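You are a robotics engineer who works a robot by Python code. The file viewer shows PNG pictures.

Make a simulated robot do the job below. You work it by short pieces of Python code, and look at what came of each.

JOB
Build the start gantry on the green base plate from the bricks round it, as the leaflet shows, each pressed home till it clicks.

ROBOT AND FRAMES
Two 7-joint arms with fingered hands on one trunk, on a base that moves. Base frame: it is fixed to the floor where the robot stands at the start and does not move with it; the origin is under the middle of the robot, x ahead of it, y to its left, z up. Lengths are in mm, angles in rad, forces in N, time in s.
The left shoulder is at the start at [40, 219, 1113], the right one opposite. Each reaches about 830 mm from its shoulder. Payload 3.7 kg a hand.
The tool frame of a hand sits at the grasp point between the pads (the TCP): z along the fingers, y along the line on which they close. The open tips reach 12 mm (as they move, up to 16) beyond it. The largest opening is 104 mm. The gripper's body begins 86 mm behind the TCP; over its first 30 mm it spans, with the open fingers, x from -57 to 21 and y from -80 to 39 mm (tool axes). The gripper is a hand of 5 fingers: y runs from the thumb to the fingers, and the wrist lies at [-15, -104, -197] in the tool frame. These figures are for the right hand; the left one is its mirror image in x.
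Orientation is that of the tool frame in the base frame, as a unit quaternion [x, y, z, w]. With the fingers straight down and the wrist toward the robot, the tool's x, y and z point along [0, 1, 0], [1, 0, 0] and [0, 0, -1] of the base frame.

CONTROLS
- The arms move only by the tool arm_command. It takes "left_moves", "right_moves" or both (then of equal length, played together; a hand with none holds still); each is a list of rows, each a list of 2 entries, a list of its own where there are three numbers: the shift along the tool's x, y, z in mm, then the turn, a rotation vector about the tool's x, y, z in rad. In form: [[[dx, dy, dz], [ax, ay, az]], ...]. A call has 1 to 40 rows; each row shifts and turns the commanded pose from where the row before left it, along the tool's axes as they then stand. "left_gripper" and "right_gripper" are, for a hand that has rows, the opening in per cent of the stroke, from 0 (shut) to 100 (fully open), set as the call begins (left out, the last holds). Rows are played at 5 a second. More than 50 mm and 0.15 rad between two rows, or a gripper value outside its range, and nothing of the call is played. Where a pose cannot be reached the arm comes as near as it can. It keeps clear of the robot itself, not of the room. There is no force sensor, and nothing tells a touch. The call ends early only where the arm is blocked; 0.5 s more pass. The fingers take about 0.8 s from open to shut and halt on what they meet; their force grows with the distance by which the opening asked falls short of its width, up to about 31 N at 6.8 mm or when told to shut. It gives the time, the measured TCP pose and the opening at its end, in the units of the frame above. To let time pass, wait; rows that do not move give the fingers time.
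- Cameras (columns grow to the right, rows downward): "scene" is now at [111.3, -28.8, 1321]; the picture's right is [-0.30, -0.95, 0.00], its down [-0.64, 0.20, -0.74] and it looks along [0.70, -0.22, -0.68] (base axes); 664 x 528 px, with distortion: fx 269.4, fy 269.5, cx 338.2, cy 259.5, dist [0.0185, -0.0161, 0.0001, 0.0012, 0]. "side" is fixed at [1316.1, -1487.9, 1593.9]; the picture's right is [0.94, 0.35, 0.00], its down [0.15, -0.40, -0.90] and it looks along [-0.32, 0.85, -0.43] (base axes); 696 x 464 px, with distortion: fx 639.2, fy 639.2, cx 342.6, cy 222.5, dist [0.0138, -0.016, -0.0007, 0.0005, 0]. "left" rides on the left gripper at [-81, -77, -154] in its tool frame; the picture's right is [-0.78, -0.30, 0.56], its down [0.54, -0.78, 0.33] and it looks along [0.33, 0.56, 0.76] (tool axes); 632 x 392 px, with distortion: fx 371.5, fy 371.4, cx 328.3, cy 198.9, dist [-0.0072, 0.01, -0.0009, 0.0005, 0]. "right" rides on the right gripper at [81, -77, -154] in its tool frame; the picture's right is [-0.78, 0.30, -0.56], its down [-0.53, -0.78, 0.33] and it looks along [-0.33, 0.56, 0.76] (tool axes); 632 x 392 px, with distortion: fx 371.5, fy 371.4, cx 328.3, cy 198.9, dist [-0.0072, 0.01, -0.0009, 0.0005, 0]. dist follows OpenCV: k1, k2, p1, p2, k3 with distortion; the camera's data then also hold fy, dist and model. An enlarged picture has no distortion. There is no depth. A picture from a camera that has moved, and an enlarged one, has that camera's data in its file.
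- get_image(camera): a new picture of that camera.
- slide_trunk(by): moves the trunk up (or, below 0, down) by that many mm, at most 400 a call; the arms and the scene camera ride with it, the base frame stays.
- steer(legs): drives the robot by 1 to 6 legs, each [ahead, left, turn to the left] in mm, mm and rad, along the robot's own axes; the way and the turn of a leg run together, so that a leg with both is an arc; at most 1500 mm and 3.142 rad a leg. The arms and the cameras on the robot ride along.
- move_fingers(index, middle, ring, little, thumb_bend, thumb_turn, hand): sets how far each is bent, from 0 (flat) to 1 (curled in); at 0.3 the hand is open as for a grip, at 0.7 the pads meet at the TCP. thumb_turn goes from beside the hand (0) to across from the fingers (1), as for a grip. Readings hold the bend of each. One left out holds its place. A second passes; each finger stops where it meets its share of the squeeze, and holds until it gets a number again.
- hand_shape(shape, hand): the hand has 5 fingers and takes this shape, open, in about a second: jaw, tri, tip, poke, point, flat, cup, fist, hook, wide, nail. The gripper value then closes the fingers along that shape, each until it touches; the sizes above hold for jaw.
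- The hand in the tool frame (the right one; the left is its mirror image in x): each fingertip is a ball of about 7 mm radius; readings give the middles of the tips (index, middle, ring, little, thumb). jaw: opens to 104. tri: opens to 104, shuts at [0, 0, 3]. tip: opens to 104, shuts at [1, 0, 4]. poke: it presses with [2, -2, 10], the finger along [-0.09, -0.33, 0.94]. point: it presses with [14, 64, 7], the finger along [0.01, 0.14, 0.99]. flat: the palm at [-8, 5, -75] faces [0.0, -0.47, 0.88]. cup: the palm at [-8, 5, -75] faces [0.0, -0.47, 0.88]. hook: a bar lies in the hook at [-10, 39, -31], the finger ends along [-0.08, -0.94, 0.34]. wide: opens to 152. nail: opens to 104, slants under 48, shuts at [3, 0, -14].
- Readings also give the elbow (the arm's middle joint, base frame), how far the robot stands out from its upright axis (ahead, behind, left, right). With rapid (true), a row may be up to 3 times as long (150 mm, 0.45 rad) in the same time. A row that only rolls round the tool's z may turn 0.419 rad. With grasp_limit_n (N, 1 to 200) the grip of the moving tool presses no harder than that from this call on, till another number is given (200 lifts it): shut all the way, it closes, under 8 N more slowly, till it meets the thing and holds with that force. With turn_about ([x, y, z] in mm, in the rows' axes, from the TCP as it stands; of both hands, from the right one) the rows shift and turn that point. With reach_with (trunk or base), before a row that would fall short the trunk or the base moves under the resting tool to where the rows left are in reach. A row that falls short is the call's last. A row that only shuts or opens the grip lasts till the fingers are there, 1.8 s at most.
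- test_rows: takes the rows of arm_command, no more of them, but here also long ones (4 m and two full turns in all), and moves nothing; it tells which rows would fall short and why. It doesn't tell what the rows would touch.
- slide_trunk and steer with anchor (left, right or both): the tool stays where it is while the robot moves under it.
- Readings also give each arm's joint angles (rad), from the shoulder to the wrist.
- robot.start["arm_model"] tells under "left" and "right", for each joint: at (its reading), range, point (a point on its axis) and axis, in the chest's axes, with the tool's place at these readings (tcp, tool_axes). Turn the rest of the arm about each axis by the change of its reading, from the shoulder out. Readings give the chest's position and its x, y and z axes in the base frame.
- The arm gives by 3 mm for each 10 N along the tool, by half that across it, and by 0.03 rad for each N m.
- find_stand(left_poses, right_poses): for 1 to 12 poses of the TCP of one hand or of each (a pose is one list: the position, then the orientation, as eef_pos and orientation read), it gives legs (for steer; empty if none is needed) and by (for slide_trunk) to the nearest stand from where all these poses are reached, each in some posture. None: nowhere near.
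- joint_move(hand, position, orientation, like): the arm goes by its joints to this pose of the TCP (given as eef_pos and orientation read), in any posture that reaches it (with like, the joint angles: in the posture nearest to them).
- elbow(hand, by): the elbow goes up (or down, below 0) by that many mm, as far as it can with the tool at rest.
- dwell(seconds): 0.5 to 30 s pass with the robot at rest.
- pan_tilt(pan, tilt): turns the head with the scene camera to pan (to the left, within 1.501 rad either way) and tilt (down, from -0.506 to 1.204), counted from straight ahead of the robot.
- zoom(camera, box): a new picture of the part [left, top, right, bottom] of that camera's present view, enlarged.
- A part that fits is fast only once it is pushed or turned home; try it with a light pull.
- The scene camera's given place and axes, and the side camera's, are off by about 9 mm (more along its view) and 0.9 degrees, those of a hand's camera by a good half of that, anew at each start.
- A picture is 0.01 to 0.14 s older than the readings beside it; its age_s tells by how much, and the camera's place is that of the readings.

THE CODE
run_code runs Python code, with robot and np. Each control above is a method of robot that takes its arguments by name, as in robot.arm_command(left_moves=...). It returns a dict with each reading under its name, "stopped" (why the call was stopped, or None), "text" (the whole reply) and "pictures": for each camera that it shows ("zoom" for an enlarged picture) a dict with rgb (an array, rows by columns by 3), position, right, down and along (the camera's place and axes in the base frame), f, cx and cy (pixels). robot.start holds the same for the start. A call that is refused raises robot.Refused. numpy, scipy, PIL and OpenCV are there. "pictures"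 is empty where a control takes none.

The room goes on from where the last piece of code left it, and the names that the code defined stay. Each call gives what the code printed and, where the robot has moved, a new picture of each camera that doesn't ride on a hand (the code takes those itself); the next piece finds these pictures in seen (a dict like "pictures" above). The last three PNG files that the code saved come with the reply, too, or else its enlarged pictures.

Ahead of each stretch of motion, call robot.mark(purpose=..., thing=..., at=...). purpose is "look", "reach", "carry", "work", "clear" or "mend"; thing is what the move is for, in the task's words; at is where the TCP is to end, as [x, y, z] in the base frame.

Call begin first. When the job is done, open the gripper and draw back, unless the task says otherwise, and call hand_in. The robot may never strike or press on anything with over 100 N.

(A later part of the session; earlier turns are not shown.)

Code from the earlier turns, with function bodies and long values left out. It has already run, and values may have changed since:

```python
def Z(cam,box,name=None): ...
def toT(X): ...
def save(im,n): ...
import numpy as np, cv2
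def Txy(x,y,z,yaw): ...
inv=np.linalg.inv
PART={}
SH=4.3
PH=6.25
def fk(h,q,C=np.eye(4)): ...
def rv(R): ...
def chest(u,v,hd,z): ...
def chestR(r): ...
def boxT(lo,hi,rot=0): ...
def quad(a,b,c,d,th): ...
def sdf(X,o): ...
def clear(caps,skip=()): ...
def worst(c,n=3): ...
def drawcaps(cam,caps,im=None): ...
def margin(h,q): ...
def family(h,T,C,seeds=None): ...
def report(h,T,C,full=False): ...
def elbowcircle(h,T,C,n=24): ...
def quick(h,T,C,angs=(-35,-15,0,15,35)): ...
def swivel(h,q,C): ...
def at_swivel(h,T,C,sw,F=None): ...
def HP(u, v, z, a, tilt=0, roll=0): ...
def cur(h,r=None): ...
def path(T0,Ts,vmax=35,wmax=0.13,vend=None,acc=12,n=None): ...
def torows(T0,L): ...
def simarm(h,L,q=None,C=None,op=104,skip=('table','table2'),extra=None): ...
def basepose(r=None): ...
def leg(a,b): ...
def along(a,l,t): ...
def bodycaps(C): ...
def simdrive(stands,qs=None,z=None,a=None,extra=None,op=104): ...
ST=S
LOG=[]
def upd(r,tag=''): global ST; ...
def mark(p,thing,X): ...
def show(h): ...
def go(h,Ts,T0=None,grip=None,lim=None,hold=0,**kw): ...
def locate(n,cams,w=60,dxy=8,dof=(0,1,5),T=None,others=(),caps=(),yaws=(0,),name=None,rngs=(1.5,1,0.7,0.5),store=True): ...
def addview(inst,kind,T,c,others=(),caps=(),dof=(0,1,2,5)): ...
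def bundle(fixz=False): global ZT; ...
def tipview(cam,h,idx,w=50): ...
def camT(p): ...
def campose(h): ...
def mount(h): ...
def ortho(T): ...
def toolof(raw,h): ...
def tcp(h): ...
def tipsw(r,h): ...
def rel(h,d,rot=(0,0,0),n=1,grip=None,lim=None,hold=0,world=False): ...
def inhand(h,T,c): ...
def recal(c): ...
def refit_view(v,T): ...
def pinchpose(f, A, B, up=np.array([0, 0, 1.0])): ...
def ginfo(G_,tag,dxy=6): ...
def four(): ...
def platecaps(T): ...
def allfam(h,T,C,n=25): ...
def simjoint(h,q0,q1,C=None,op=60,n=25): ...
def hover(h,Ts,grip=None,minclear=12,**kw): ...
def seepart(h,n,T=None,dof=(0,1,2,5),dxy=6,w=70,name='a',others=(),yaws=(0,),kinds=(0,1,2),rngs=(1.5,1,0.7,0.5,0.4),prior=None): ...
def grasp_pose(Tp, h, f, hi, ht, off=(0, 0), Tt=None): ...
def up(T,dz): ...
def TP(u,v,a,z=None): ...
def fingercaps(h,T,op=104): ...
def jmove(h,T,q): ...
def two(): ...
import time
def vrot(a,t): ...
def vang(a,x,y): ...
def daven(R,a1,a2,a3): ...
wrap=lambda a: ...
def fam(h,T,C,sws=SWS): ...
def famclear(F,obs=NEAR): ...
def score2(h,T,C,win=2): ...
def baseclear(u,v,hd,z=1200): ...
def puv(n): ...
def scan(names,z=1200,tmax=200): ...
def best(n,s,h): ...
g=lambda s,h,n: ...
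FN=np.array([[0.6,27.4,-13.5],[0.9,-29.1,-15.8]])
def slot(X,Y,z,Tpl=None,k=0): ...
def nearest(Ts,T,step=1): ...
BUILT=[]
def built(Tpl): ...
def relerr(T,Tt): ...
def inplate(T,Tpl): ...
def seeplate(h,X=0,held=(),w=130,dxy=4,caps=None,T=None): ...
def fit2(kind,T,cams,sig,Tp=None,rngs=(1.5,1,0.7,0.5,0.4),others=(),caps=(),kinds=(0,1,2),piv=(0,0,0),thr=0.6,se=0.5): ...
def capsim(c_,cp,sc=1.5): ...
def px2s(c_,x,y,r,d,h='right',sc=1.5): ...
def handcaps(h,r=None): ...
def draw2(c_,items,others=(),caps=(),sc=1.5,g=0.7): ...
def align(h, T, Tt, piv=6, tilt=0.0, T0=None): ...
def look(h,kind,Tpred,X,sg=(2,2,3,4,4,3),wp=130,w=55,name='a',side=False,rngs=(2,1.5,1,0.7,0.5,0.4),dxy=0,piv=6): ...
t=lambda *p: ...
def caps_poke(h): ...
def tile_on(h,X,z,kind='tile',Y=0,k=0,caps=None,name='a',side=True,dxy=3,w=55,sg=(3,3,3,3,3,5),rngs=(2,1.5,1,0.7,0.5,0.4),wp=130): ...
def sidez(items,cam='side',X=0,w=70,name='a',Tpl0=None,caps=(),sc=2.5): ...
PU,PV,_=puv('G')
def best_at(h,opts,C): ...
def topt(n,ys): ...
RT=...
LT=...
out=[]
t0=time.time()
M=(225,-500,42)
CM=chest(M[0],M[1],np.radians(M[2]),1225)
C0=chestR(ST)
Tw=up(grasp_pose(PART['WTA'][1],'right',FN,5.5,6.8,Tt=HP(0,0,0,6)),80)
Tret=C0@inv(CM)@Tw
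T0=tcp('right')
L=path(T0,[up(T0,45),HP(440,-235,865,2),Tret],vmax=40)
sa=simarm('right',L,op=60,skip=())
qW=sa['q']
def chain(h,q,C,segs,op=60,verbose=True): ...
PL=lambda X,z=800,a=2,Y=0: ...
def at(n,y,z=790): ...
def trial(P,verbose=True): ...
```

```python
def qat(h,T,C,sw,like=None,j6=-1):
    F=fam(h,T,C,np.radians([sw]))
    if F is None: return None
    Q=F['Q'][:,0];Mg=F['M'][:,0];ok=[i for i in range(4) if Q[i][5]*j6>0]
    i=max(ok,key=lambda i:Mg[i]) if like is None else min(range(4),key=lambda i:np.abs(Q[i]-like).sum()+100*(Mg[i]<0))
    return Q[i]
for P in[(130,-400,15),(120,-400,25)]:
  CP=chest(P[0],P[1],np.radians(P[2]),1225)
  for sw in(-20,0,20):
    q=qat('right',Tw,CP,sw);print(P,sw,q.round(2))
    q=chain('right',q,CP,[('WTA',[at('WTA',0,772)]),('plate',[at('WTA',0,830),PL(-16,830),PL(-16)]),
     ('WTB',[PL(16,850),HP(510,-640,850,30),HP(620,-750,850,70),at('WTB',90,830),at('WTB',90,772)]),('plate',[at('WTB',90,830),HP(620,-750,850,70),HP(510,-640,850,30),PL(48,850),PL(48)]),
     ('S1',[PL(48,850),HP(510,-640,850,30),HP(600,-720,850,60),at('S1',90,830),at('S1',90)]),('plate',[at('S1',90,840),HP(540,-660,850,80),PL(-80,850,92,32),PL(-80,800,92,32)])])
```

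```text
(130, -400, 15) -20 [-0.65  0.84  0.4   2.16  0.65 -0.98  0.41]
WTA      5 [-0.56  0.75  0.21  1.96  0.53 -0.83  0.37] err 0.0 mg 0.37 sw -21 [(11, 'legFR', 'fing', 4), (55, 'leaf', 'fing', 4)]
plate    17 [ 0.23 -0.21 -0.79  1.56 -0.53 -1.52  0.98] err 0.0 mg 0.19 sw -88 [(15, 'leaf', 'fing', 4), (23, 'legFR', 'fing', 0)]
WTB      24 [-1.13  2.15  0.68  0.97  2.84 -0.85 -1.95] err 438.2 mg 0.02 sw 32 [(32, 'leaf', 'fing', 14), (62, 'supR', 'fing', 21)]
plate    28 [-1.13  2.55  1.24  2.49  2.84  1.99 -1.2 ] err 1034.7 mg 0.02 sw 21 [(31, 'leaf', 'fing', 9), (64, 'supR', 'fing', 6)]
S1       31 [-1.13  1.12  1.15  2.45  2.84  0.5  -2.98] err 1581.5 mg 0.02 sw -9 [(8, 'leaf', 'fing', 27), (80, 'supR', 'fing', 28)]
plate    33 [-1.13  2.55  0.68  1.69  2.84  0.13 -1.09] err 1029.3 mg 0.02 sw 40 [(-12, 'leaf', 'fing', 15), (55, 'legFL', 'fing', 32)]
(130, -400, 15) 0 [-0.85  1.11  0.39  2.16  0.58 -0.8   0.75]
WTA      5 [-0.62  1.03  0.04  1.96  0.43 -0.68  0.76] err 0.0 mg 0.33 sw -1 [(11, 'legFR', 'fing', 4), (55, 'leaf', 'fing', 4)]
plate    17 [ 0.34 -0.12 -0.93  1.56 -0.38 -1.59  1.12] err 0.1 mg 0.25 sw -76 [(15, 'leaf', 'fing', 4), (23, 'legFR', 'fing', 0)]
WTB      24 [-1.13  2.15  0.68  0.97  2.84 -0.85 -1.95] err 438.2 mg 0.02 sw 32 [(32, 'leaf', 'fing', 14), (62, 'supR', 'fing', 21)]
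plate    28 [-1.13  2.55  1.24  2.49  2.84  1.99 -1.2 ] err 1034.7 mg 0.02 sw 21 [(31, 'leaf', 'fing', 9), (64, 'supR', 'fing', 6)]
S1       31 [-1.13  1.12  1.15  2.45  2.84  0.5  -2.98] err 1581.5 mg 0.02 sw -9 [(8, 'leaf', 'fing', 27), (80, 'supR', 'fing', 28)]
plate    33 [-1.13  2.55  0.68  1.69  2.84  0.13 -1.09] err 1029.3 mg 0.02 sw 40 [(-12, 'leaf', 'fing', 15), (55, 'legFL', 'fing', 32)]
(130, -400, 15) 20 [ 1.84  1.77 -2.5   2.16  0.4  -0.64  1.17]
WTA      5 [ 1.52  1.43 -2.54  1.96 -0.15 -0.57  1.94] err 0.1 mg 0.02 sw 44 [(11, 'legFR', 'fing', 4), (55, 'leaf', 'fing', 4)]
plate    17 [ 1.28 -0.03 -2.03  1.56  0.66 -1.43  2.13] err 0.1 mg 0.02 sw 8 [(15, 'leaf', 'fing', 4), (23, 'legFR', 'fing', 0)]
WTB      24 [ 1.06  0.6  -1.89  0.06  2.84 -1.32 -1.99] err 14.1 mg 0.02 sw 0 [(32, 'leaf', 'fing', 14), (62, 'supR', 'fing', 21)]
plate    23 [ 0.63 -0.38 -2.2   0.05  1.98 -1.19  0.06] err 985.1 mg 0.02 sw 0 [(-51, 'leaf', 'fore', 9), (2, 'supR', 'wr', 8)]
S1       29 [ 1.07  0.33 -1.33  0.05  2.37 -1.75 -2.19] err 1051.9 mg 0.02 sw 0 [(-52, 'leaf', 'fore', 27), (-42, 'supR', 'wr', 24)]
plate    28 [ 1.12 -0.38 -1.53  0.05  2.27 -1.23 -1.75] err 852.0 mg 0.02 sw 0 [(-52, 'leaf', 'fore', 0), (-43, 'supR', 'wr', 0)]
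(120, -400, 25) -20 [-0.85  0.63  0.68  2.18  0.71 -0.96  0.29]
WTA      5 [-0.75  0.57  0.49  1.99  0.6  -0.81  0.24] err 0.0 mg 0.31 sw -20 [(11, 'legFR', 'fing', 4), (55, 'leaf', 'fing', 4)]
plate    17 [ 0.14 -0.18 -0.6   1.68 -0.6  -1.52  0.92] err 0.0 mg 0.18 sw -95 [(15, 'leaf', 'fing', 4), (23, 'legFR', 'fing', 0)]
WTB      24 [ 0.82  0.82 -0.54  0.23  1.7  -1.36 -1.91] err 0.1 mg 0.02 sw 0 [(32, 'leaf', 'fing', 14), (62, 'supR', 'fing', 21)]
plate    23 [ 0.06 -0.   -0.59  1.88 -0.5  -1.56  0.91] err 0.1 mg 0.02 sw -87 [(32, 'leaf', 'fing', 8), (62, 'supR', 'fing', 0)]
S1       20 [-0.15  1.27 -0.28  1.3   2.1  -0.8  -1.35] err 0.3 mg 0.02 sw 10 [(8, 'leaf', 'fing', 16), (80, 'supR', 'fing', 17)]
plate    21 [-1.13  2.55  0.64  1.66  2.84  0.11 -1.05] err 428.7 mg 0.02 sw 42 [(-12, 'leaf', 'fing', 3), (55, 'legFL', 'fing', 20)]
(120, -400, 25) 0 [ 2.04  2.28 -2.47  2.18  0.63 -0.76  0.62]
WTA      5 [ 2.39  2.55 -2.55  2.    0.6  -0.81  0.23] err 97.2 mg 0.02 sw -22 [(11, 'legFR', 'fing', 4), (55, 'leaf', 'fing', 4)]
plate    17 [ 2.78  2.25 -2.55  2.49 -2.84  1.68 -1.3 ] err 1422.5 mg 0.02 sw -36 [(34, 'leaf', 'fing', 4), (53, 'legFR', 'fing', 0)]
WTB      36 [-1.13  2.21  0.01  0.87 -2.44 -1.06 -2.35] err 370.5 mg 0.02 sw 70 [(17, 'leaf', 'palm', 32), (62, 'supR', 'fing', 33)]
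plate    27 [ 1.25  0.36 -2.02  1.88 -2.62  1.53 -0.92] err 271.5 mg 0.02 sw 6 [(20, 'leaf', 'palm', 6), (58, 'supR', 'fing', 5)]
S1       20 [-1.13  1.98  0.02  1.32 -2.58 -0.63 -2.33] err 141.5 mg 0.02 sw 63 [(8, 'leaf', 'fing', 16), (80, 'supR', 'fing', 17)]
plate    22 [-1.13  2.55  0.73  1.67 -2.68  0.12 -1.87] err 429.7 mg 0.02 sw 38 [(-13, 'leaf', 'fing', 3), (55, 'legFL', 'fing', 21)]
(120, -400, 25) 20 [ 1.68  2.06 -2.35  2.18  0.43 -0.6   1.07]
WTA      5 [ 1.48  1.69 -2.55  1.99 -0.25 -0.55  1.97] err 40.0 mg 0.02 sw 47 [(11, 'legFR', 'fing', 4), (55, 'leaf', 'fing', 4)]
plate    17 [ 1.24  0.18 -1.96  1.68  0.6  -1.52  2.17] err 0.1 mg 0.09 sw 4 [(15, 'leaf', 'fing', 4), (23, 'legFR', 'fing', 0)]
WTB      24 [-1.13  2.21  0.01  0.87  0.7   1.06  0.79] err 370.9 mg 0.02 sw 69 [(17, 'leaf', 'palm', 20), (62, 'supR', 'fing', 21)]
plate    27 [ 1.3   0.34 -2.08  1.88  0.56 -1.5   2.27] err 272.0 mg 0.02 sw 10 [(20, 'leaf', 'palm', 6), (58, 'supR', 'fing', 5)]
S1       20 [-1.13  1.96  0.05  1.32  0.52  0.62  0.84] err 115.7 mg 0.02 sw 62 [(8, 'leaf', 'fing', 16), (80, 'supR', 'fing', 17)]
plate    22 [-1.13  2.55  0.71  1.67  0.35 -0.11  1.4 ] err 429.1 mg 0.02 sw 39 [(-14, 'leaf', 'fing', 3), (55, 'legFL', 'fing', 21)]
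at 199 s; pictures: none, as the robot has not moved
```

```python
prev=None
for tag,r in LOG:
    if prev is not None and np.abs(np.array(r['robot x, y, heading'])-prev['robot x, y, heading']).max()>20: print('drive',prev['t'],r['t'],basepose(prev)*[1,1,57.3],basepose(r)*[1,1,57.3])
    prev=r
for P in[(120,-300,15),(110,-260,10),(130,-260,0)]:
    CP=chest(P[0],P[1],np.radians(P[2]),1225);Tret=C0@inv(CP)@Tw;print(P,'ret',toT(Tret[:3,3]))
    for sw in(-50,-25):
        q=qat('right',Tw,CP,sw);print(P,sw,q.round(2))
        q=chain('right',q,CP,[('WTA',[at('WTA',0,772)]),('plate',[at('WTA',0,830),HP(520,-640,845,4),PL(-16,840),PL(-16)]),('pL',[PL(-80)]),('pL90',[PL(-80,800,92)]),('pR90',[PL(80,800,92)]),('B12',[at('B12',-90)])])
    q=np.array(ST['left_joint angles']);print('left')
    q=chain('left',q,CP,[('BTB',[at('BTB',0,900),at('BTB',0,772)]),('plate',[at('BTB',0,830),PL(16,840),PL(16)]),('W1',[PL(16,840),at('W1',0,830),at('W1',0)]),('pL',[at('W1',0,840),PL(-80,840),PL(-80)]),('K1',[PL(-80,840),at('K1',0,840),at('K1',0)]),('pR',[at('K1',0,840),PL(80,840),PL(80)])])
```

```text
drive 6.4 9.6 [  1.69  -2.67 -22.92] [  52.54 -382.89   15.06]
drive 9.6 16.8 [  52.54 -382.89   15.06] [ 624.72 -985.04  121.29]
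drive 65.9 79.2 [ 623.11 -985.01  121.3 ] [-226.37 -342.81   45.16]
drive 79.2 81.8 [-226.37 -342.81   45.16] [-102.33 -150.1    40.45]
(120, -300, 15) ret [ 468.28 -343.98  851.68]
(120, -300, 15) -50 [-0.37  0.5   0.77  1.91  0.84 -1.27 -0.31]
WTA      5 [-0.34  0.42  0.68  1.73  0.79 -1.09 -0.43] err 0.0 mg 0.62 sw -50 [(11, 'legFR', 'fing', 4), (55, 'leaf', 'fing', 4)]
plate    18 [-0.1  -0.33 -0.38  1.86 -0.66 -1.3   0.48] err 0.0 mg 0.04 sw -114 [(22, 'legFR', 'fing', 0), (41, 'leaf', 'fing', 17)]
pL       4 [ 0.01 -0.38 -0.49  1.67 -0.73 -1.33  0.65] err 0.1 mg 0.02 sw -112 [(41, 'leaf', 'fing', 0), (82, 'legFL', 'fing', 3)]
pL90     15 [ 0.38  0.09 -0.57  1.57  0.72 -1.36 -0.74] err 0.0 mg 0.03 sw -72 [(50, 'legFL', 'fing', 13), (52, 'leaf', 'fing', 0)]
pR90     7 [ 0.17  0.43 -0.34  1.82  0.98 -1.42 -0.9 ] err 0.0 mg 0.51 sw -58 [(54, 'legFL', 'fing', 0), (63, 'leaf', 'fing', 6)]
B12      16 [-0.21 -0.03  0.11  2.11 -0.2  -1.28  0.3 ] err 0.0 mg 0.37 sw -91 [(3, 'leaf', 'fing', 12), (134, 'supR', 'fing', 15)]
(120, -300, 15) -25 [-0.64  0.76  0.66  1.91  0.97 -0.98 -0.05]
WTA      5 [-0.56  0.7   0.48  1.73  0.91 -0.82 -0.14] err 0.0 mg 0.52 sw -24 [(11, 'legFR', 'fing', 4), (55, 'leaf', 'fing', 4)]
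plate    18 [ 0.04 -0.07 -0.6   1.86 -0.49 -1.47  0.75] err 0.0 mg 0.14 sw -92 [(22, 'legFR', 'fing', 0), (41, 'leaf', 'fing', 17)]
pL       4 [ 0.13 -0.21 -0.66  1.67 -0.57 -1.46  0.83] err 0.0 mg 0.19 sw -95 [(41, 'leaf', 'fing', 0), (82, 'legFL', 'fing', 3)]
pL90     15 [ 0.49  0.23 -0.78  1.57  0.86 -1.22 -0.6 ] err 0.0 mg 0.21 sw -57 [(50, 'legFL', 'fing', 13), (52, 'leaf', 'fing', 1)]
pR90     7 [ 0.29  0.63 -0.59  1.82  1.12 -1.2  -0.77] err 0.0 mg 0.66 sw -40 [(54, 'legFL', 'fing', 0), (63, 'leaf', 'fing', 6)]
B12      16 [-0.21  0.28 -0.1   2.11 -0.12 -1.34  0.64] err 0.0 mg 0.39 sw -69 [(3, 'leaf', 'fing', 12), (134, 'supR', 'fing', 15)]
left
BTB      15 [ 1.04  0.23 -1.59  1.19 -2.47  0.74 -2.36] err 0.0 mg 0.39 sw -10 [(25, 'leaf', 'fing', 11), (47, 'lid', 'fing', 8)]
plate    9 [ 0.97  0.19 -1.7   1.72 -2.84  1.36 -1.64] err 1.4 mg 0.02 sw -18 [(11, 'leaf', 'fing', 3), (78, 'lid', 'fing', 1)]
W1       11 [ 1.07  0.28 -1.53  1.15 -2.63  1.03 -1.82] err 0.0 mg 0.04 sw -10 [(4, 'clutter', 'fing', 8), (46, 'leaf', 'fing', 3)]
pL       10 [ 0.98  0.47 -1.67  1.85 -2.84  1.23 -1.72] err 0.0 mg 0.03 sw -12 [(4, 'clutter', 'fing', 0), (61, 'leg2a', 'fing', 0)]
K1       10 [ 0.92  0.49 -1.56  1.75 -2.84  1.48 -1.39] err 0.0 mg 0.02 sw -14 [(32, 'legFL', 'fing', 9), (37, 'clutter', 'fing', 8)]
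pR       11 [ 0.95 -0.01 -1.71  1.58 -2.84  1.41 -1.61] err 0.1 mg 0.02 sw -21 [(37, 'clutter', 'fing', 0), (41, 'leaf', 'fing', 10)]
(110, -260, 10) ret [ 511.75 -322.71  851.67]
(110, -260, 10) -50 [-0.23  0.61  0.65  1.74  0.89 -1.25 -0.37]
WTA      5 [-0.21  0.53  0.57  1.56  0.85 -1.07 -0.49] err 0.0 mg 0.78 sw -50 [(11, 'legFR', 'fing', 4), (55, 'leaf', 'fing', 4)]
plate    18 [-0.05 -0.21 -0.43  1.88 -0.52 -1.34  0.48] err 0.0 mg 0.17 sw -105 [(22, 'legFR', 'fing', 0), (41, 'leaf', 'fing', 17)]
pL       4 [ 0.02 -0.32 -0.5   1.71 -0.64 -1.33  0.57] err 0.0 mg 0.08 sw -109 [(41, 'leaf', 'fing', 0), (82, 'legFL', 'fing', 3)]
pL90     15 [ 0.42  0.12 -0.59  1.54  0.8  -1.37 -0.81] err 0.0 mg 0.09 sw -69 [(50, 'legFL', 'fing', 13), (52, 'leaf', 'fing', 1)]
pR90     7 [ 0.24  0.46 -0.37  1.74  1.06 -1.43 -0.99] err 0.0 mg 0.54 sw -55 [(54, 'legFL', 'fing', 0), (63, 'leaf', 'fing', 6)]
B12      16 [-0.14  0.08  0.09  2.04 -0.08 -1.28  0.28] err 0.0 mg 0.47 sw -83 [(3, 'leaf', 'fing', 12), (134, 'supR', 'fing', 15)]
(110, -260, 10) -25 [-0.47  0.88  0.52  1.74  1.06 -0.96 -0.15]
WTA      5 [-0.38  0.8   0.35  1.56  1.02 -0.81 -0.25] err 0.0 mg 0.69 sw -25 [(11, 'legFR', 'fing', 4), (55, 'leaf', 'fing', 4)]
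plate    18 [ 0.09  0.03 -0.64  1.88 -0.37 -1.47  0.74] err 0.1 mg 0.22 sw -85 [(22, 'legFR', 'fing', 0), (41, 'leaf', 'fing', 17)]
pL       4 [ 0.16 -0.12 -0.71  1.71 -0.46 -1.47  0.81] err 0.0 mg 0.28 sw -89 [(41, 'leaf', 'fing', 0), (82, 'legFL', 'fing', 3)]
pL90     15 [ 0.56  0.28 -0.86  1.54  0.98 -1.19 -0.66] err 0.0 mg 0.3 sw -50 [(50, 'legFL', 'fing', 13), (52, 'leaf', 'fing', 1)]
pR90     7 [ 0.39  0.67 -0.69  1.74  1.24 -1.18 -0.88] err 0.0 mg 0.7 sw -35 [(54, 'legFL', 'fing', 0), (63, 'leaf', 'fing', 6)]
B12      16 [-0.12  0.45 -0.18  2.04  0.02 -1.3   0.7 ] err 0.0 mg 0.47 sw -57 [(3, 'leaf', 'fing', 12), (134, 'supR', 'fing', 15)]
left
BTB      15 [ 1.04  0.24 -1.6   1.2  -2.53  0.78 -2.24] err 0.0 mg 0.33 sw -10 [(25, 'leaf', 'fing', 11), (47, 'lid', 'fing', 8)]
plate    9 [ 0.96  0.14 -1.69  1.67 -2.84  1.41 -1.59] err 0.6 mg 0.02 sw -19 [(11, 'leaf', 'fing', 3), (78, 'lid', 'fing', 1)]
W1       11 [ 1.05  0.29 -1.52  1.18 -2.66  1.1  -1.75] err 0.0 mg 0.04 sw -11 [(4, 'clutter', 'fing', 8), (46, 'leaf', 'fing', 3)]
pL       10 [ 0.98  0.43 -1.68  1.84 -2.84  1.31 -1.64] err 1.8 mg 0.02 sw -13 [(4, 'clutter', 'fing', 0), (61, 'leg2a', 'fing', 0)]
K1       10 [ 0.91  0.47 -1.57  1.75 -2.83  1.56 -1.31] err 0.0 mg 0.03 sw -16 [(32, 'legFL', 'fing', 9), (37, 'clutter', 'fing', 8)]
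pR       11 [ 0.96 -0.06 -1.7   1.5  -2.83  1.43 -1.56] err 0.0 mg 0.03 sw -21 [(37, 'clutter', 'fing', 0), (41, 'leaf', 'fing', 10)]
(130, -260, 0) ret [ 516.87 -226.    851.61]
(130, -260, 0) -50 [-0.05  0.65  0.37  1.72  0.86 -1.23 -0.33]
WTA      5 [-0.06  0.57  0.31  1.54  0.83 -1.06 -0.45] err 0.0 mg 0.79 sw -50 [(11, 'legFR', 'fing', 4), (55, 'leaf', 'fing', 4)]
plate    18 [-0.   -0.19 -0.63  1.81 -0.49 -1.35  0.52] err 0.0 mg 0.18 sw -101 [(22, 'legFR', 'fing', 0), (41, 'leaf', 'fing', 17)]
pL       4 [ 0.04 -0.32 -0.7   1.63 -0.6  -1.34  0.62] err 0.0 mg 0.08 sw -104 [(41, 'leaf', 'fing', 0), (82, 'legFL', 'fing', 3)]
pL90     15 [ 0.5   0.03 -0.78  1.45  0.84 -1.33 -0.82] err 0.0 mg 0.09 sw -66 [(50, 'legFL', 'fing', 13), (52, 'leaf', 'fing', 1)]
pR90     7 [ 0.38  0.38 -0.6   1.67  1.07 -1.41 -0.99] err 0.0 mg 0.45 sw -54 [(54, 'legFL', 'fing', 0), (63, 'leaf', 'fing', 6)]
B12      16 [-0.06  0.14 -0.15  1.98 -0.09 -1.3   0.36] err 0.0 mg 0.52 sw -80 [(3, 'leaf', 'fing', 12), (134, 'supR', 'fing', 15)]
(130, -260, 0) -25 [-0.17  0.96  0.16  1.72  1.03 -0.95 -0.1 ]
WTA      5 [-0.12  0.85  0.03  1.54  0.98 -0.82 -0.22] err 0.0 mg 0.81 sw -26 [(11, 'legFR', 'fing', 4), (55, 'leaf', 'fing', 4)]
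plate    18 [ 0.15 -0.02 -0.81  1.81 -0.35 -1.46  0.75] err 0.0 mg 0.27 sw -83 [(22, 'legFR', 'fing', 0), (41, 'leaf', 'fing', 17)]
pL       4 [ 0.2  -0.17 -0.88  1.63 -0.43 -1.45  0.82] err 0.0 mg 0.23 sw -87 [(41, 'leaf', 'fing', 0), (82, 'legFL', 'fing', 3)]
pL90     15 [ 0.64  0.14 -1.01  1.45  1.   -1.18 -0.69] err 0.0 mg 0.24 sw -50 [(50, 'legFL', 'fing', 13), (52, 'leaf', 'fing', 1)]
pR90     7 [ 0.54  0.54 -0.87  1.67  1.24 -1.21 -0.9 ] err 0.0 mg 0.57 sw -38 [(54, 'legFL', 'fing', 0), (63, 'leaf', 'fing', 6)]
B12      16 [ 0.03  0.44 -0.41  1.98  0.02 -1.31  0.71] err 0.0 mg 0.52 sw -58 [(3, 'leaf', 'fing', 12), (134, 'supR', 'fing', 15)]
left
BTB      14 [ 1.    0.51 -1.59  1.49 -2.67  0.87 -2.02] err 0.0 mg 0.19 sw -7 [(25, 'leaf', 'fing', 10), (45, 'lid', 'fing', 6)]
plate    9 [ 1.    0.3  -1.76  1.85 -2.84  1.51 -1.38] err 2.0 mg 0.02 sw -14 [(11, 'leaf', 'fing', 3), (78, 'lid', 'fing', 1)]
W1       11 [ 1.07  0.58 -1.61  1.48 -2.67  1.18 -1.52] err 0.0 mg 0.04 sw -2 [(4, 'clutter', 'fing', 8), (46, 'leaf', 'fing', 3)]
pL       10 [ 1.1   0.59 -1.89  2.03 -2.84  1.37 -1.33] err 11.1 mg 0.02 sw -1 [(4, 'clutter', 'fing', 0), (61, 'leg2a', 'fing', 0)]
K1       10 [ 1.03  0.66 -1.78  1.95 -2.76  1.59 -1.01] err 0.0 mg 0.03 sw -2 [(32, 'legFL', 'fing', 9), (37, 'clutter', 'fing', 8)]
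pR       11 [ 1.07  0.08 -1.84  1.69 -2.74  1.51 -1.29] err 0.0 mg 0.12 sw -10 [(37, 'clutter', 'fing', 0), (41, 'leaf', 'fing', 10)]
at 199 s; pictures: none, as the robot has not moved
```

```python
P=(110,-260,10);CP=chest(P[0],P[1],np.radians(P[2]),1225);Tret=C0@inv(CP)@Tw
qW=qat('right',Tw,CP,-18);print(qW)
T0=tcp('right');Tl=up(T0,48);sa=simarm('right',path(T0,[Tl]));print(sa)
print(simjoint('right',sa['q'],qW,op=104))
print(simdrive([P],qs={'right':qW,'left':np.array(ST['left_joint angles'])}))
q=chain('right',qW,CP,[('WTA',[at('WTA',0,772)]),('plate',[at('WTA',0,830),HP(520,-640,845,4),PL(-16,840),PL(-16)])])
```

```text
[-0.55  0.96  0.5   1.74  1.1  -0.87 -0.1 ]
{'q': array([ 0.06,  0.45,  0.21,  1.85,  0.09, -1.42,  0.57]), 'err': np.float64(0.0), 'margin': np.float64(0.59), 'sw': -62, 'worst': [(48, 'leaf', 'fing', 0), (119, 'legFL', 'fing', 0), (162, 'supL', 'fing', 3)]}
{'dev': 29, 'lo': array([ 507., -323.,  822.]), 'hi': array([ 522., -201.,  852.]), 'worst': [(29, 'table', 'fing', 10), (56, 'leaf', 'fing', 8)]}
([[150.0011644117723, -192.16252585410885, -0.5311847419321348]], [(10, 'leaf', 'r_fing', 0.75), (58, 'table', 'r_fing', 1.0), (83, 'supR', 'r_fing', 0.62), (89, 'legFR', 'r_fing', 0.92), (132, 'supL', 'r_fing', 0.12)])
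WTA      5 [-0.42  0.89  0.28  1.56  1.06 -0.73 -0.19] err 0.0 mg 0.62 sw -17 [(11, 'legFR', 'fing', 4), (55, 'leaf', 'fing', 4)]
plate    18 [ 0.13  0.07 -0.69  1.88 -0.33 -1.49  0.8 ] err 0.1 mg 0.22 sw -80 [(22, 'legFR', 'fing', 0), (41, 'leaf', 'fing', 17)]
at 199 s; pictures: none, as the robot has not moved
```

```python
Tw2=HP(485,-690,865,6);Tret=C0@inv(CP)@Tw2;qW=qat('right',Tw2,CP,-20);print(toT(Tret[:3,3]),qW)
print(simdrive([P],qs={'right':qW,'left':np.array(ST['left_joint angles'])}))
T0=tcp('right');Tl=up(T0,55)
mark('clear','black tile',up(T0,43)[:3,3])
go('right',[Tl],T0=T0,vmax=20,acc=8);show('right')
T3,Tpl,c2=tile_on('right',-48,6.4,rngs=(1.5,1,0.7,0.5,0.4),sg=(0.3,0.3,3,3,3,1),side=False,name='b') if False else (None,None,None)
BUILT.pop();c_,Tp=sidez([('tile',Txy(-48,0,6.4,0))],X=-20,caps=caps_poke('right'),sc=1.5);BUILT.append(('BTA',Txy(-48,0,6.4,0)))
Tpl,c1=seeplate('right',-48,caps=caps_poke('right'));PART['G'][1]=Tpl
print(simjoint('right',np.array(ST['right_joint angles']),qW,op=104))
```

```text
[ 436.21 -332.39  865.06] [-0.76  0.78  0.7   2.03  1.01 -0.97 -0.03]
([[150.0011644117723, -192.16252585410885, -0.5311847419321348]], [(73, 'table', 'r_fing', 0.0), (80, 'leaf', 'r_fing', 0.79), (106, 'legFR', 'r_fing', 1.0), (150, 'supR', 'r_fing', 0.62), (156, 'wallL', 'l_elb', 0.0)])
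right tcp [ 522.7  -201.23  844.7 ] ypr [ 1.32 -0.03 -0.25] w 0.0 elbow [ 186.96 -379.79  946.5 ] q [ 0.06  0.47  0.2   1.85  0.11 -1.43  0.58] chest [-101.9  -151.15   40.45] 1226.4 t 200.2
side plate [(1903, 1987, 0.094)] [ 520.13 -242.91  778.16]
   tile [(114, 157, 0.173)] [-48.     0.     6.44] 0.14945172510937732
plate right [ 522.34 -247.67  779.55] yaw -87.63 tilt [-0.02  0.03] [(819, 1319, 0.084)]
{'dev': 32, 'lo': array([ 439., -332.,  827.]), 'hi': array([ 520., -203.,  865.]), 'worst': [(32, 'table', 'fing', 9), (66, 'leaf', 'fing', 1)]}
at 200 s; pictures: scene, side, a.png
```

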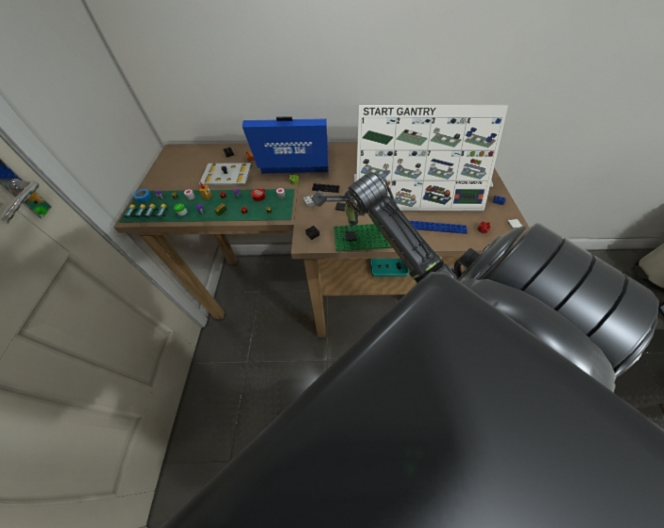

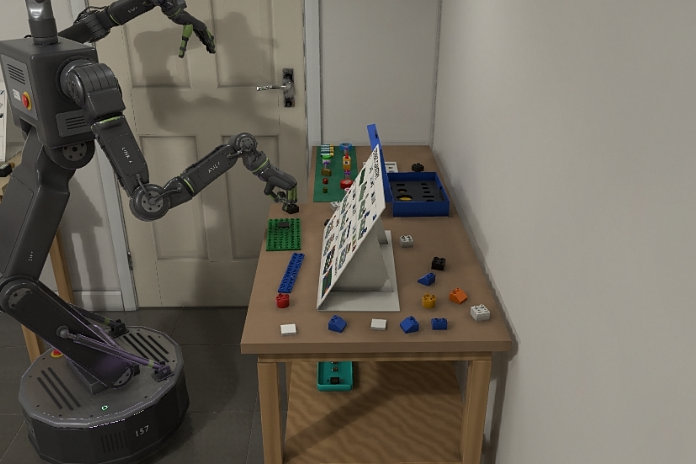

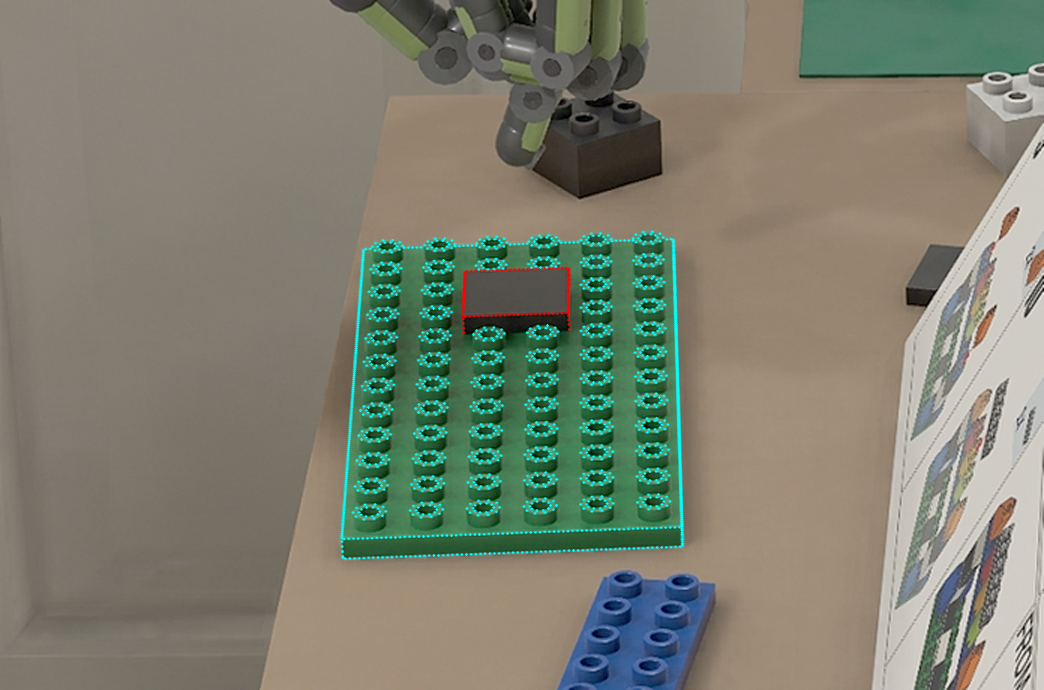

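```python
mark('reach','white tile',grasp_pose(PART['WTA'][1],'right',FN,5.5,6.8,Tt=HP(0,0,0,6))[:3,3])
jmove('right',Tret,qW);show('right')
legs,w=simdrive([P]);print(legs,w[:2]);assert w[0][0]>40
upd(robot.steer(legs=legs),'steer');show('right')
upd(robot.hand_shape(shape='nail',hand='right'));show('right');print(ST['head pan, tilt'])
```

```text
right tcp [ 435.79 -331.8   866.  ] ypr [36.7  -0.09 -0.33] w 0.0 elbow [ 105.97 -558.77 1055.8 ] q [-0.77  0.77  0.71  2.05  1.   -0.98 -0.04] chest [-103.33 -152.72   40.45] 1226.3 t 202.4
[[149.023334910583, -190.1860292665892, -0.5313189613770987]] [(77, 'table', 'r_fing', 1.0), (84, 'leaf', 'r_fing', 0.79)]
right tcp [ 485.95 -691.31  864.7 ] ypr [6.41 0.16 0.04] w 0.0 elbow [  86.52 -719.81 1057.5 ] q [-0.77  0.76  0.71  2.05  1.01 -0.98 -0.04] chest [ 110.21 -264.72   10.27] 1226.1 t 204.9
right tcp [ 485.88 -690.96  863.8 ] ypr [6.41 0.16 0.04] w 95.8 elbow [  86.52 -719.81 1057.5 ] q [-0.77  0.76  0.71  2.04  1.01 -0.98 -0.04] chest [ 110.48 -263.31   10.28] 1227.0 t 205.8
[-0.749, 0.949]
at 206 s; pictures: scene, side
```

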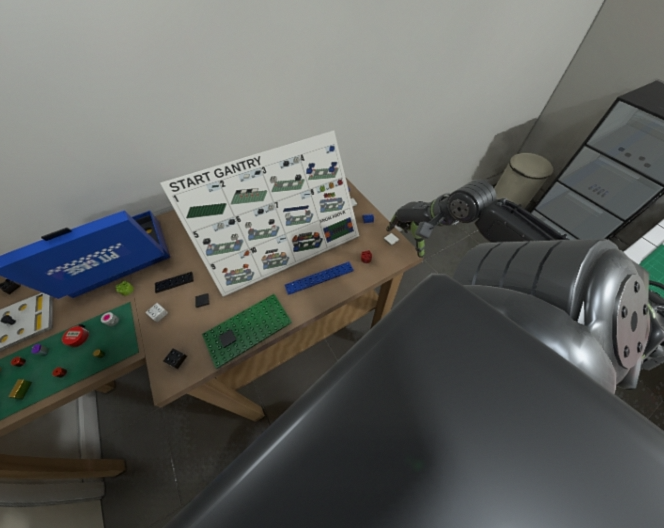

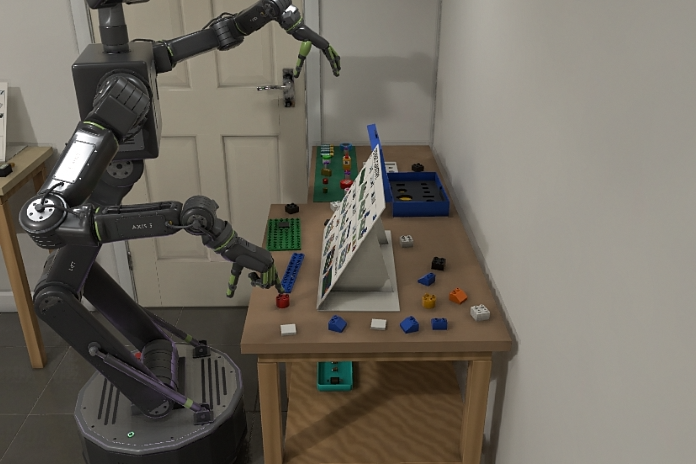

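```python
z1=Z('scene',[175,140,285,227]);z2=Z('scene',[255,140,365,227]);z3=Z('scene',[190,205,300,292]);z4=Z('scene',[262,190,372,277])
save(np.vstack([np.hstack([z1['rgb'],z2['rgb']]),np.hstack([z3['rgb'],z4['rgb']])]),'b')
T,c,G=seepart('right','WTA',dof=(0,1,5),w=70)
```

```text
WTA right [ 553.8  -719.51  780.09] yaw 6.32 tilt [0. 0.] [(155, 156, 0.053)] tips in part [ -10.31   36.56   81.74 -121.71   36.11   83.32]
at 206 s; pictures: b.png, a.png
```

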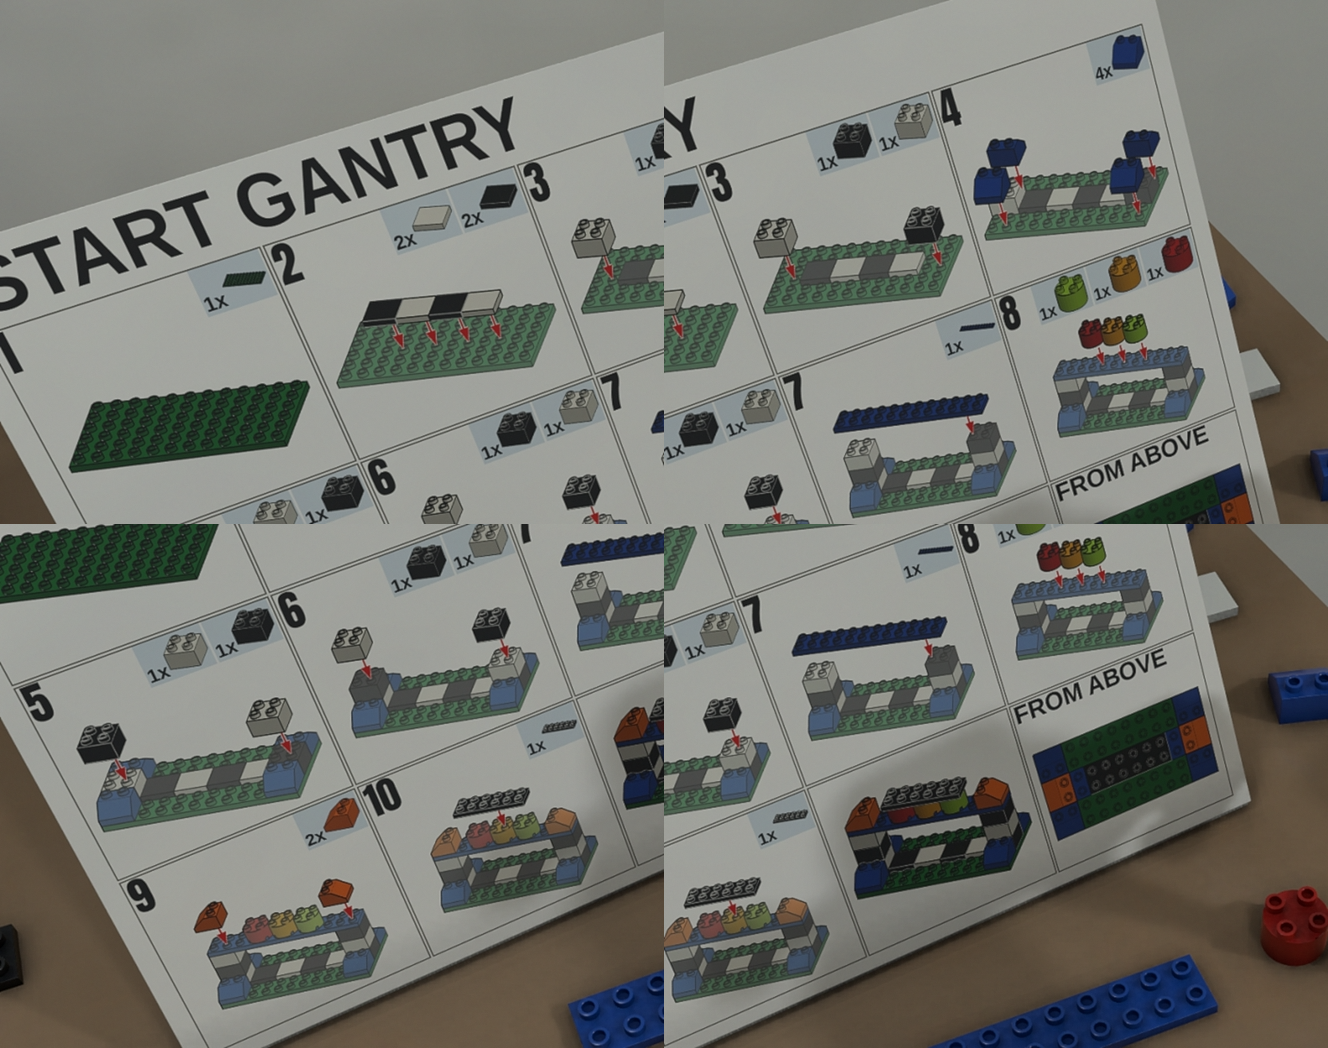

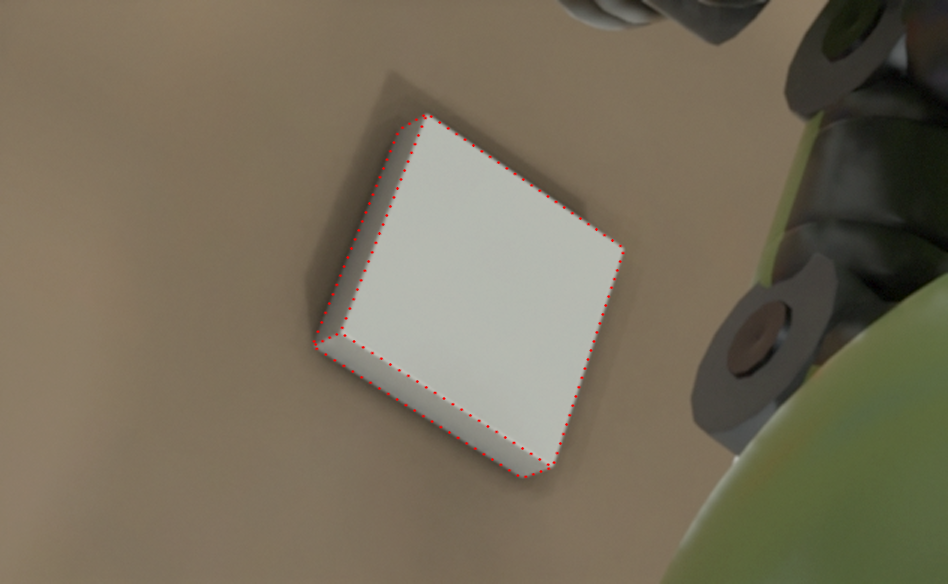

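```python
def nail_down(h,n,T,c,via=(),pre=(5.5,6.8),off=(0,-1.0),Tt=None):
    PART[n][1]=T;f=FN*[1 if h=='right' else -1,1,1]
    Tg=grasp_pose(T,h,f,*pre,off=off,Tt=Tt);T0=toolof(c['raw'],h)
    L=path(T0,list(via)+[up(Tg,30),up(Tg,14),Tg],vmax=25,acc=6,vend=4);sa=simarm(h,L,op=42);print(len(L),sa)
    assert sa['err']<2 and sa['margin']>0.05
    upd(robot.arm_command(**{h+'_moves':torows(T0,L),h+'_gripper':39.5}),'go');show(h)
    print(np.array(ST[h+'_fingertips'])[[0,4]].ravel(),'cmd',toT(Tg[:3,3]),'cam',toT(tcp(h)[:3,3]))
    return seepart(h,n,dof=(0,1,5),dxy=3,w=70)
T2,c2,G2=nail_down('right','WTA',T,c)
```

```text
10 {'q': array([-0.42,  0.84,  0.32,  1.56,  1.05, -0.74, -0.23]), 'err': np.float64(0.1), 'margin': np.float64(0.41), 'sw': -20, 'worst': [(27, 'legFR', 'fing', 9), (54, 'leaf', 'fing', 8), (172, 'supR', 'fing', 4)]}
right tcp [ 556.04 -722.24  773.4 ] ypr [ 6.51 -0.98 -0.09] w 40.8 elbow [ 163.17 -718.78 1029.2 ] q [-0.43  0.84  0.34  1.58  1.04 -0.75 -0.22] chest [ 110.75 -263.2    10.28] 1227.0 t 208.4
[  0.6  26.5 -14.3   1.  -27.6 -15.3] cmd [ 553.99 -720.24  771.6 ] cam [ 554.57 -719.65  774.16]
WTA right [ 552.71 -718.47  780.09] yaw 6.44 tilt [0. 0.] [(136, 141, 0.067)] tips in part [ 27.99  -0.8    8.79 -26.12  -0.36   8.94]
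at 208 s; pictures: scene, side, a.png
```

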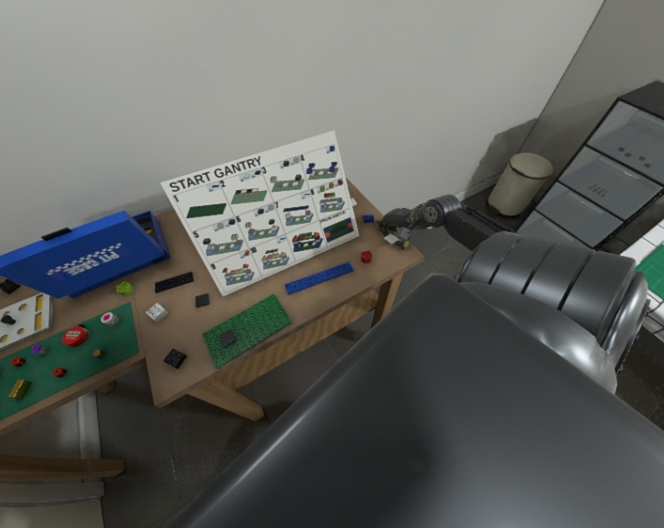

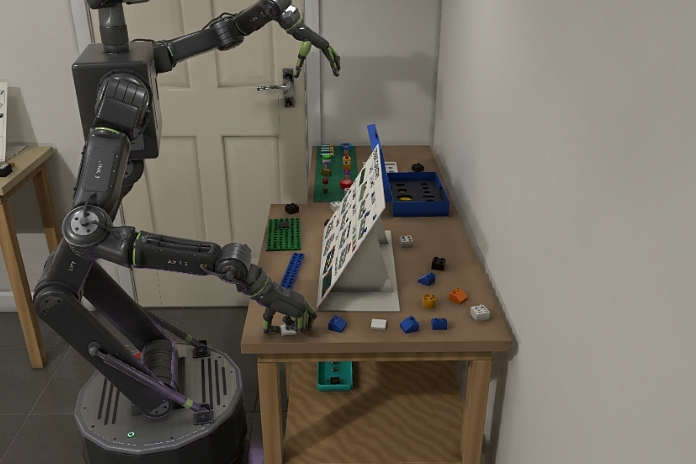

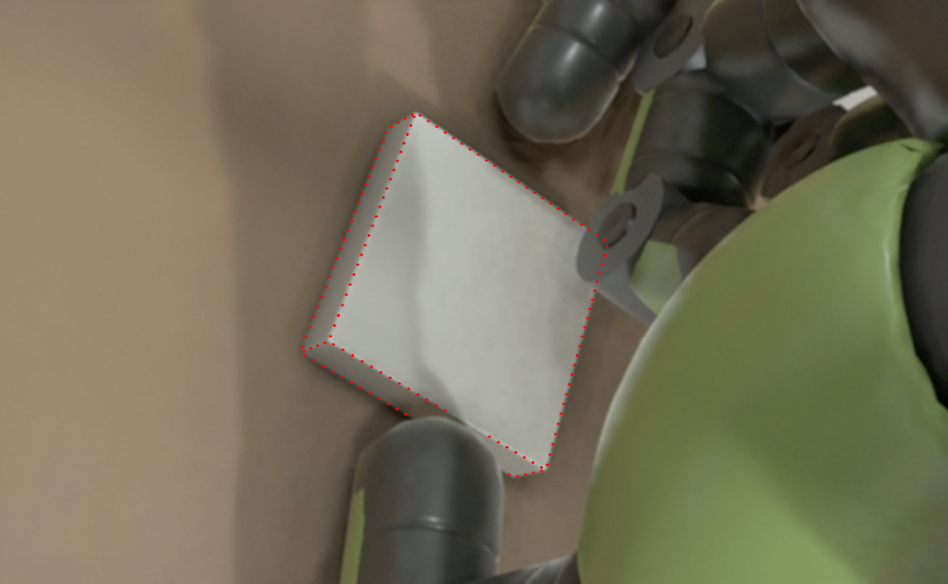

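```python
def nail_shut(h,n):
    rel(h,[0,0,0],grip=0,lim=5,hold=1);print('w',ST[h+'_gripper_width'])
    return seepart(h,n,dof=(0,1,5),dxy=3,w=70,name=None)
T2,c2,Gp=nail_shut('right','WTA');assert 23<ST['right_gripper_width']<31
T0=toolof(c2['raw'],'right');Tt=nearest(slot(-16,0,PH),T0@Gp);Th=up(Tt,SH+8)@inv(Gp)
mark('carry','white tile',(Tt@inv(Gp))[:3,3])
L=path(T0,[up(T0,16)],vmax=8,acc=8,vend=8)+path(up(T0,16),[up(T0,45),HP(525,-660,832,5),HP(520,-330,828,3),up(Th,16),Th],vmax=35,acc=7);sa=simarm('right',L,op=40);print(len(L),sa)
assert sa['err']<2 and sa['margin']>0.1
upd(robot.arm_command(right_moves=torows(T0,L)),'go');show('right')
T2,Tpl,c2=look('right','tile',tcp('right')@Gp,-16,sg=(2,2,1.2,3,6,3),dxy=4,rngs=(3,2.5,1.5,1,0.7,0.5,0.4))
```

```text
w 27.4
WTA right [ 554.31 -718.02  780.09] yaw 6.27 tilt [0. 0.] [(114, 118, 0.066)] tips in part [ 19.99  -0.02   7.64 -22.15   0.19   9.44]
23 {'q': array([ 0.06,  0.01, -0.62,  1.86, -0.4 , -1.41,  0.73]), 'err': np.float64(0.1), 'margin': np.float64(0.27), 'sw': -87, 'worst': [(34, 'legFR', 'fing', 0), (53, 'leaf', 'fing', 6), (144, 'legFL', 'fing', 22)]}
right tcp [ 519.73 -234.18  787.4 ] ypr [ 2.66 -1.14 -0.09] w 25.6 elbow [ 266.84 -501.83  919.9 ] q [ 0.18  0.18 -0.82  1.88 -0.28 -1.48  0.96] chest [ 111.23 -261.02   10.28] 1226.1 t 214.9
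plate right [ 520.37 -246.27  779.91] yaw -87.91 tilt [0.07 0.03] [(565, 1063, 0.112)]
tile [(87, 98, 0.028)] in plate [-17.06  -2.17  13.86  -1.13  -3.79  -0.26] tips in plate [-17.9  18.5  22.7 -16.7 -24.6  23.4]
at 215 s; pictures: scene, side, a.png
```

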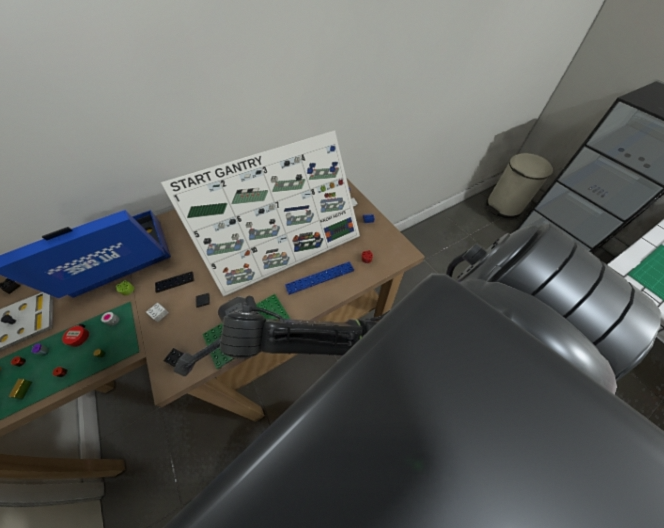

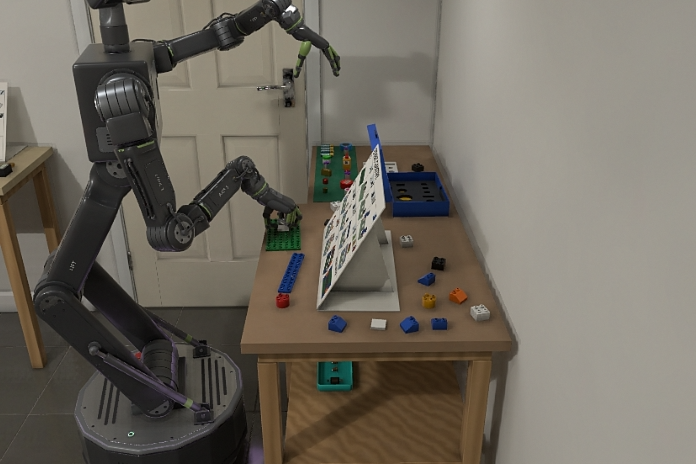

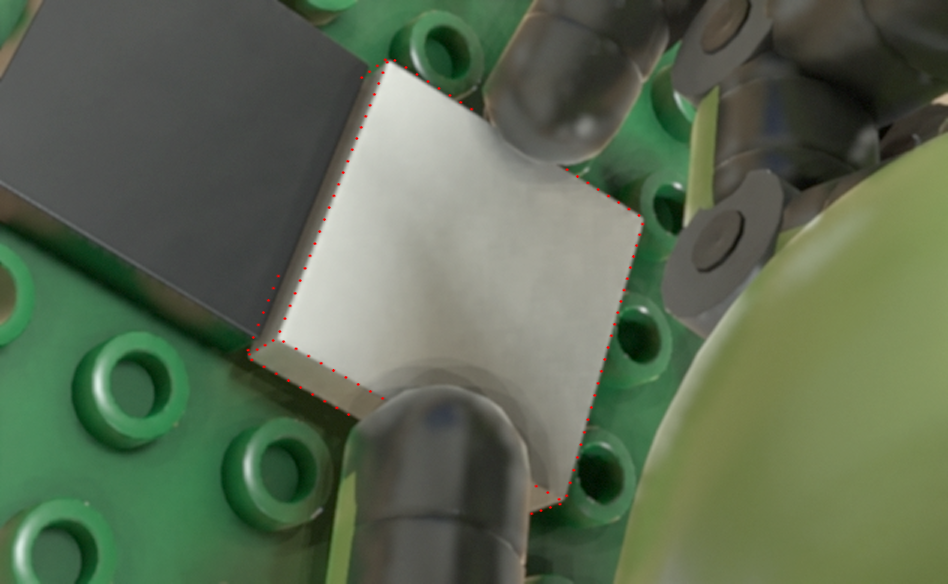

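```python
PART['G'][1]=Tpl
T0=tcp('right');Tn=align('right',T2,slot(-15.8,0,PH+SH-0.3,Tpl),tilt=0.6,T0=T0);print(relerr(Tn,T0));Gt=inv(T0)@T2
dz=T0[2,3]-Tn[2,3]
L=[up(Tn,dz),up(Tn,dz*0.5),Tn]
upd(robot.arm_command(right_moves=torows(T0,L)),'go');show('right')
T2,Tpl,c2=look('right','tile',tcp('right')@Gt,-16,sg=(2,2,1.2,3,6,3))
T3,st,sd=fit2('tile',T2,[c2],(3,3,0.01,0.01,0.01,5),Tp=nearest(slot(-16,0,PH+SH,Tpl),T2),caps=handcaps('right'),others=built(Tpl));print(st,'flat on studs',inplate(T3,Tpl))
```

```text
[-1.24  2.11  3.77 -0.7   2.27 -0.21]
right tcp [ 521.33 -236.05  785.7 ] ypr [ 2.88 -1.71  2.02] w 25.8 elbow [ 264.19 -507.33  920.3 ] q [ 0.17  0.21 -0.8   1.89 -0.26 -1.43  0.97] chest [ 110.75 -261.14   10.27] 1226.1 t 215.9
plate right [ 521.26 -248.8   778.69] yaw -87.88 tilt [1.09 0.06] [(401, 1113, 0.193)]
tile [(100, 121, 0.029)] in plate [-15.99  -0.2   12.78  -0.51   0.3    0.26] tips in plate [-17.   20.   22.7 -15.5 -23.1  23. ]
[(91, 121, 0.112)] flat on studs [-14.63   1.1   10.55   0.     0.     0.73]
at 216 s; pictures: scene, side, a.png
```

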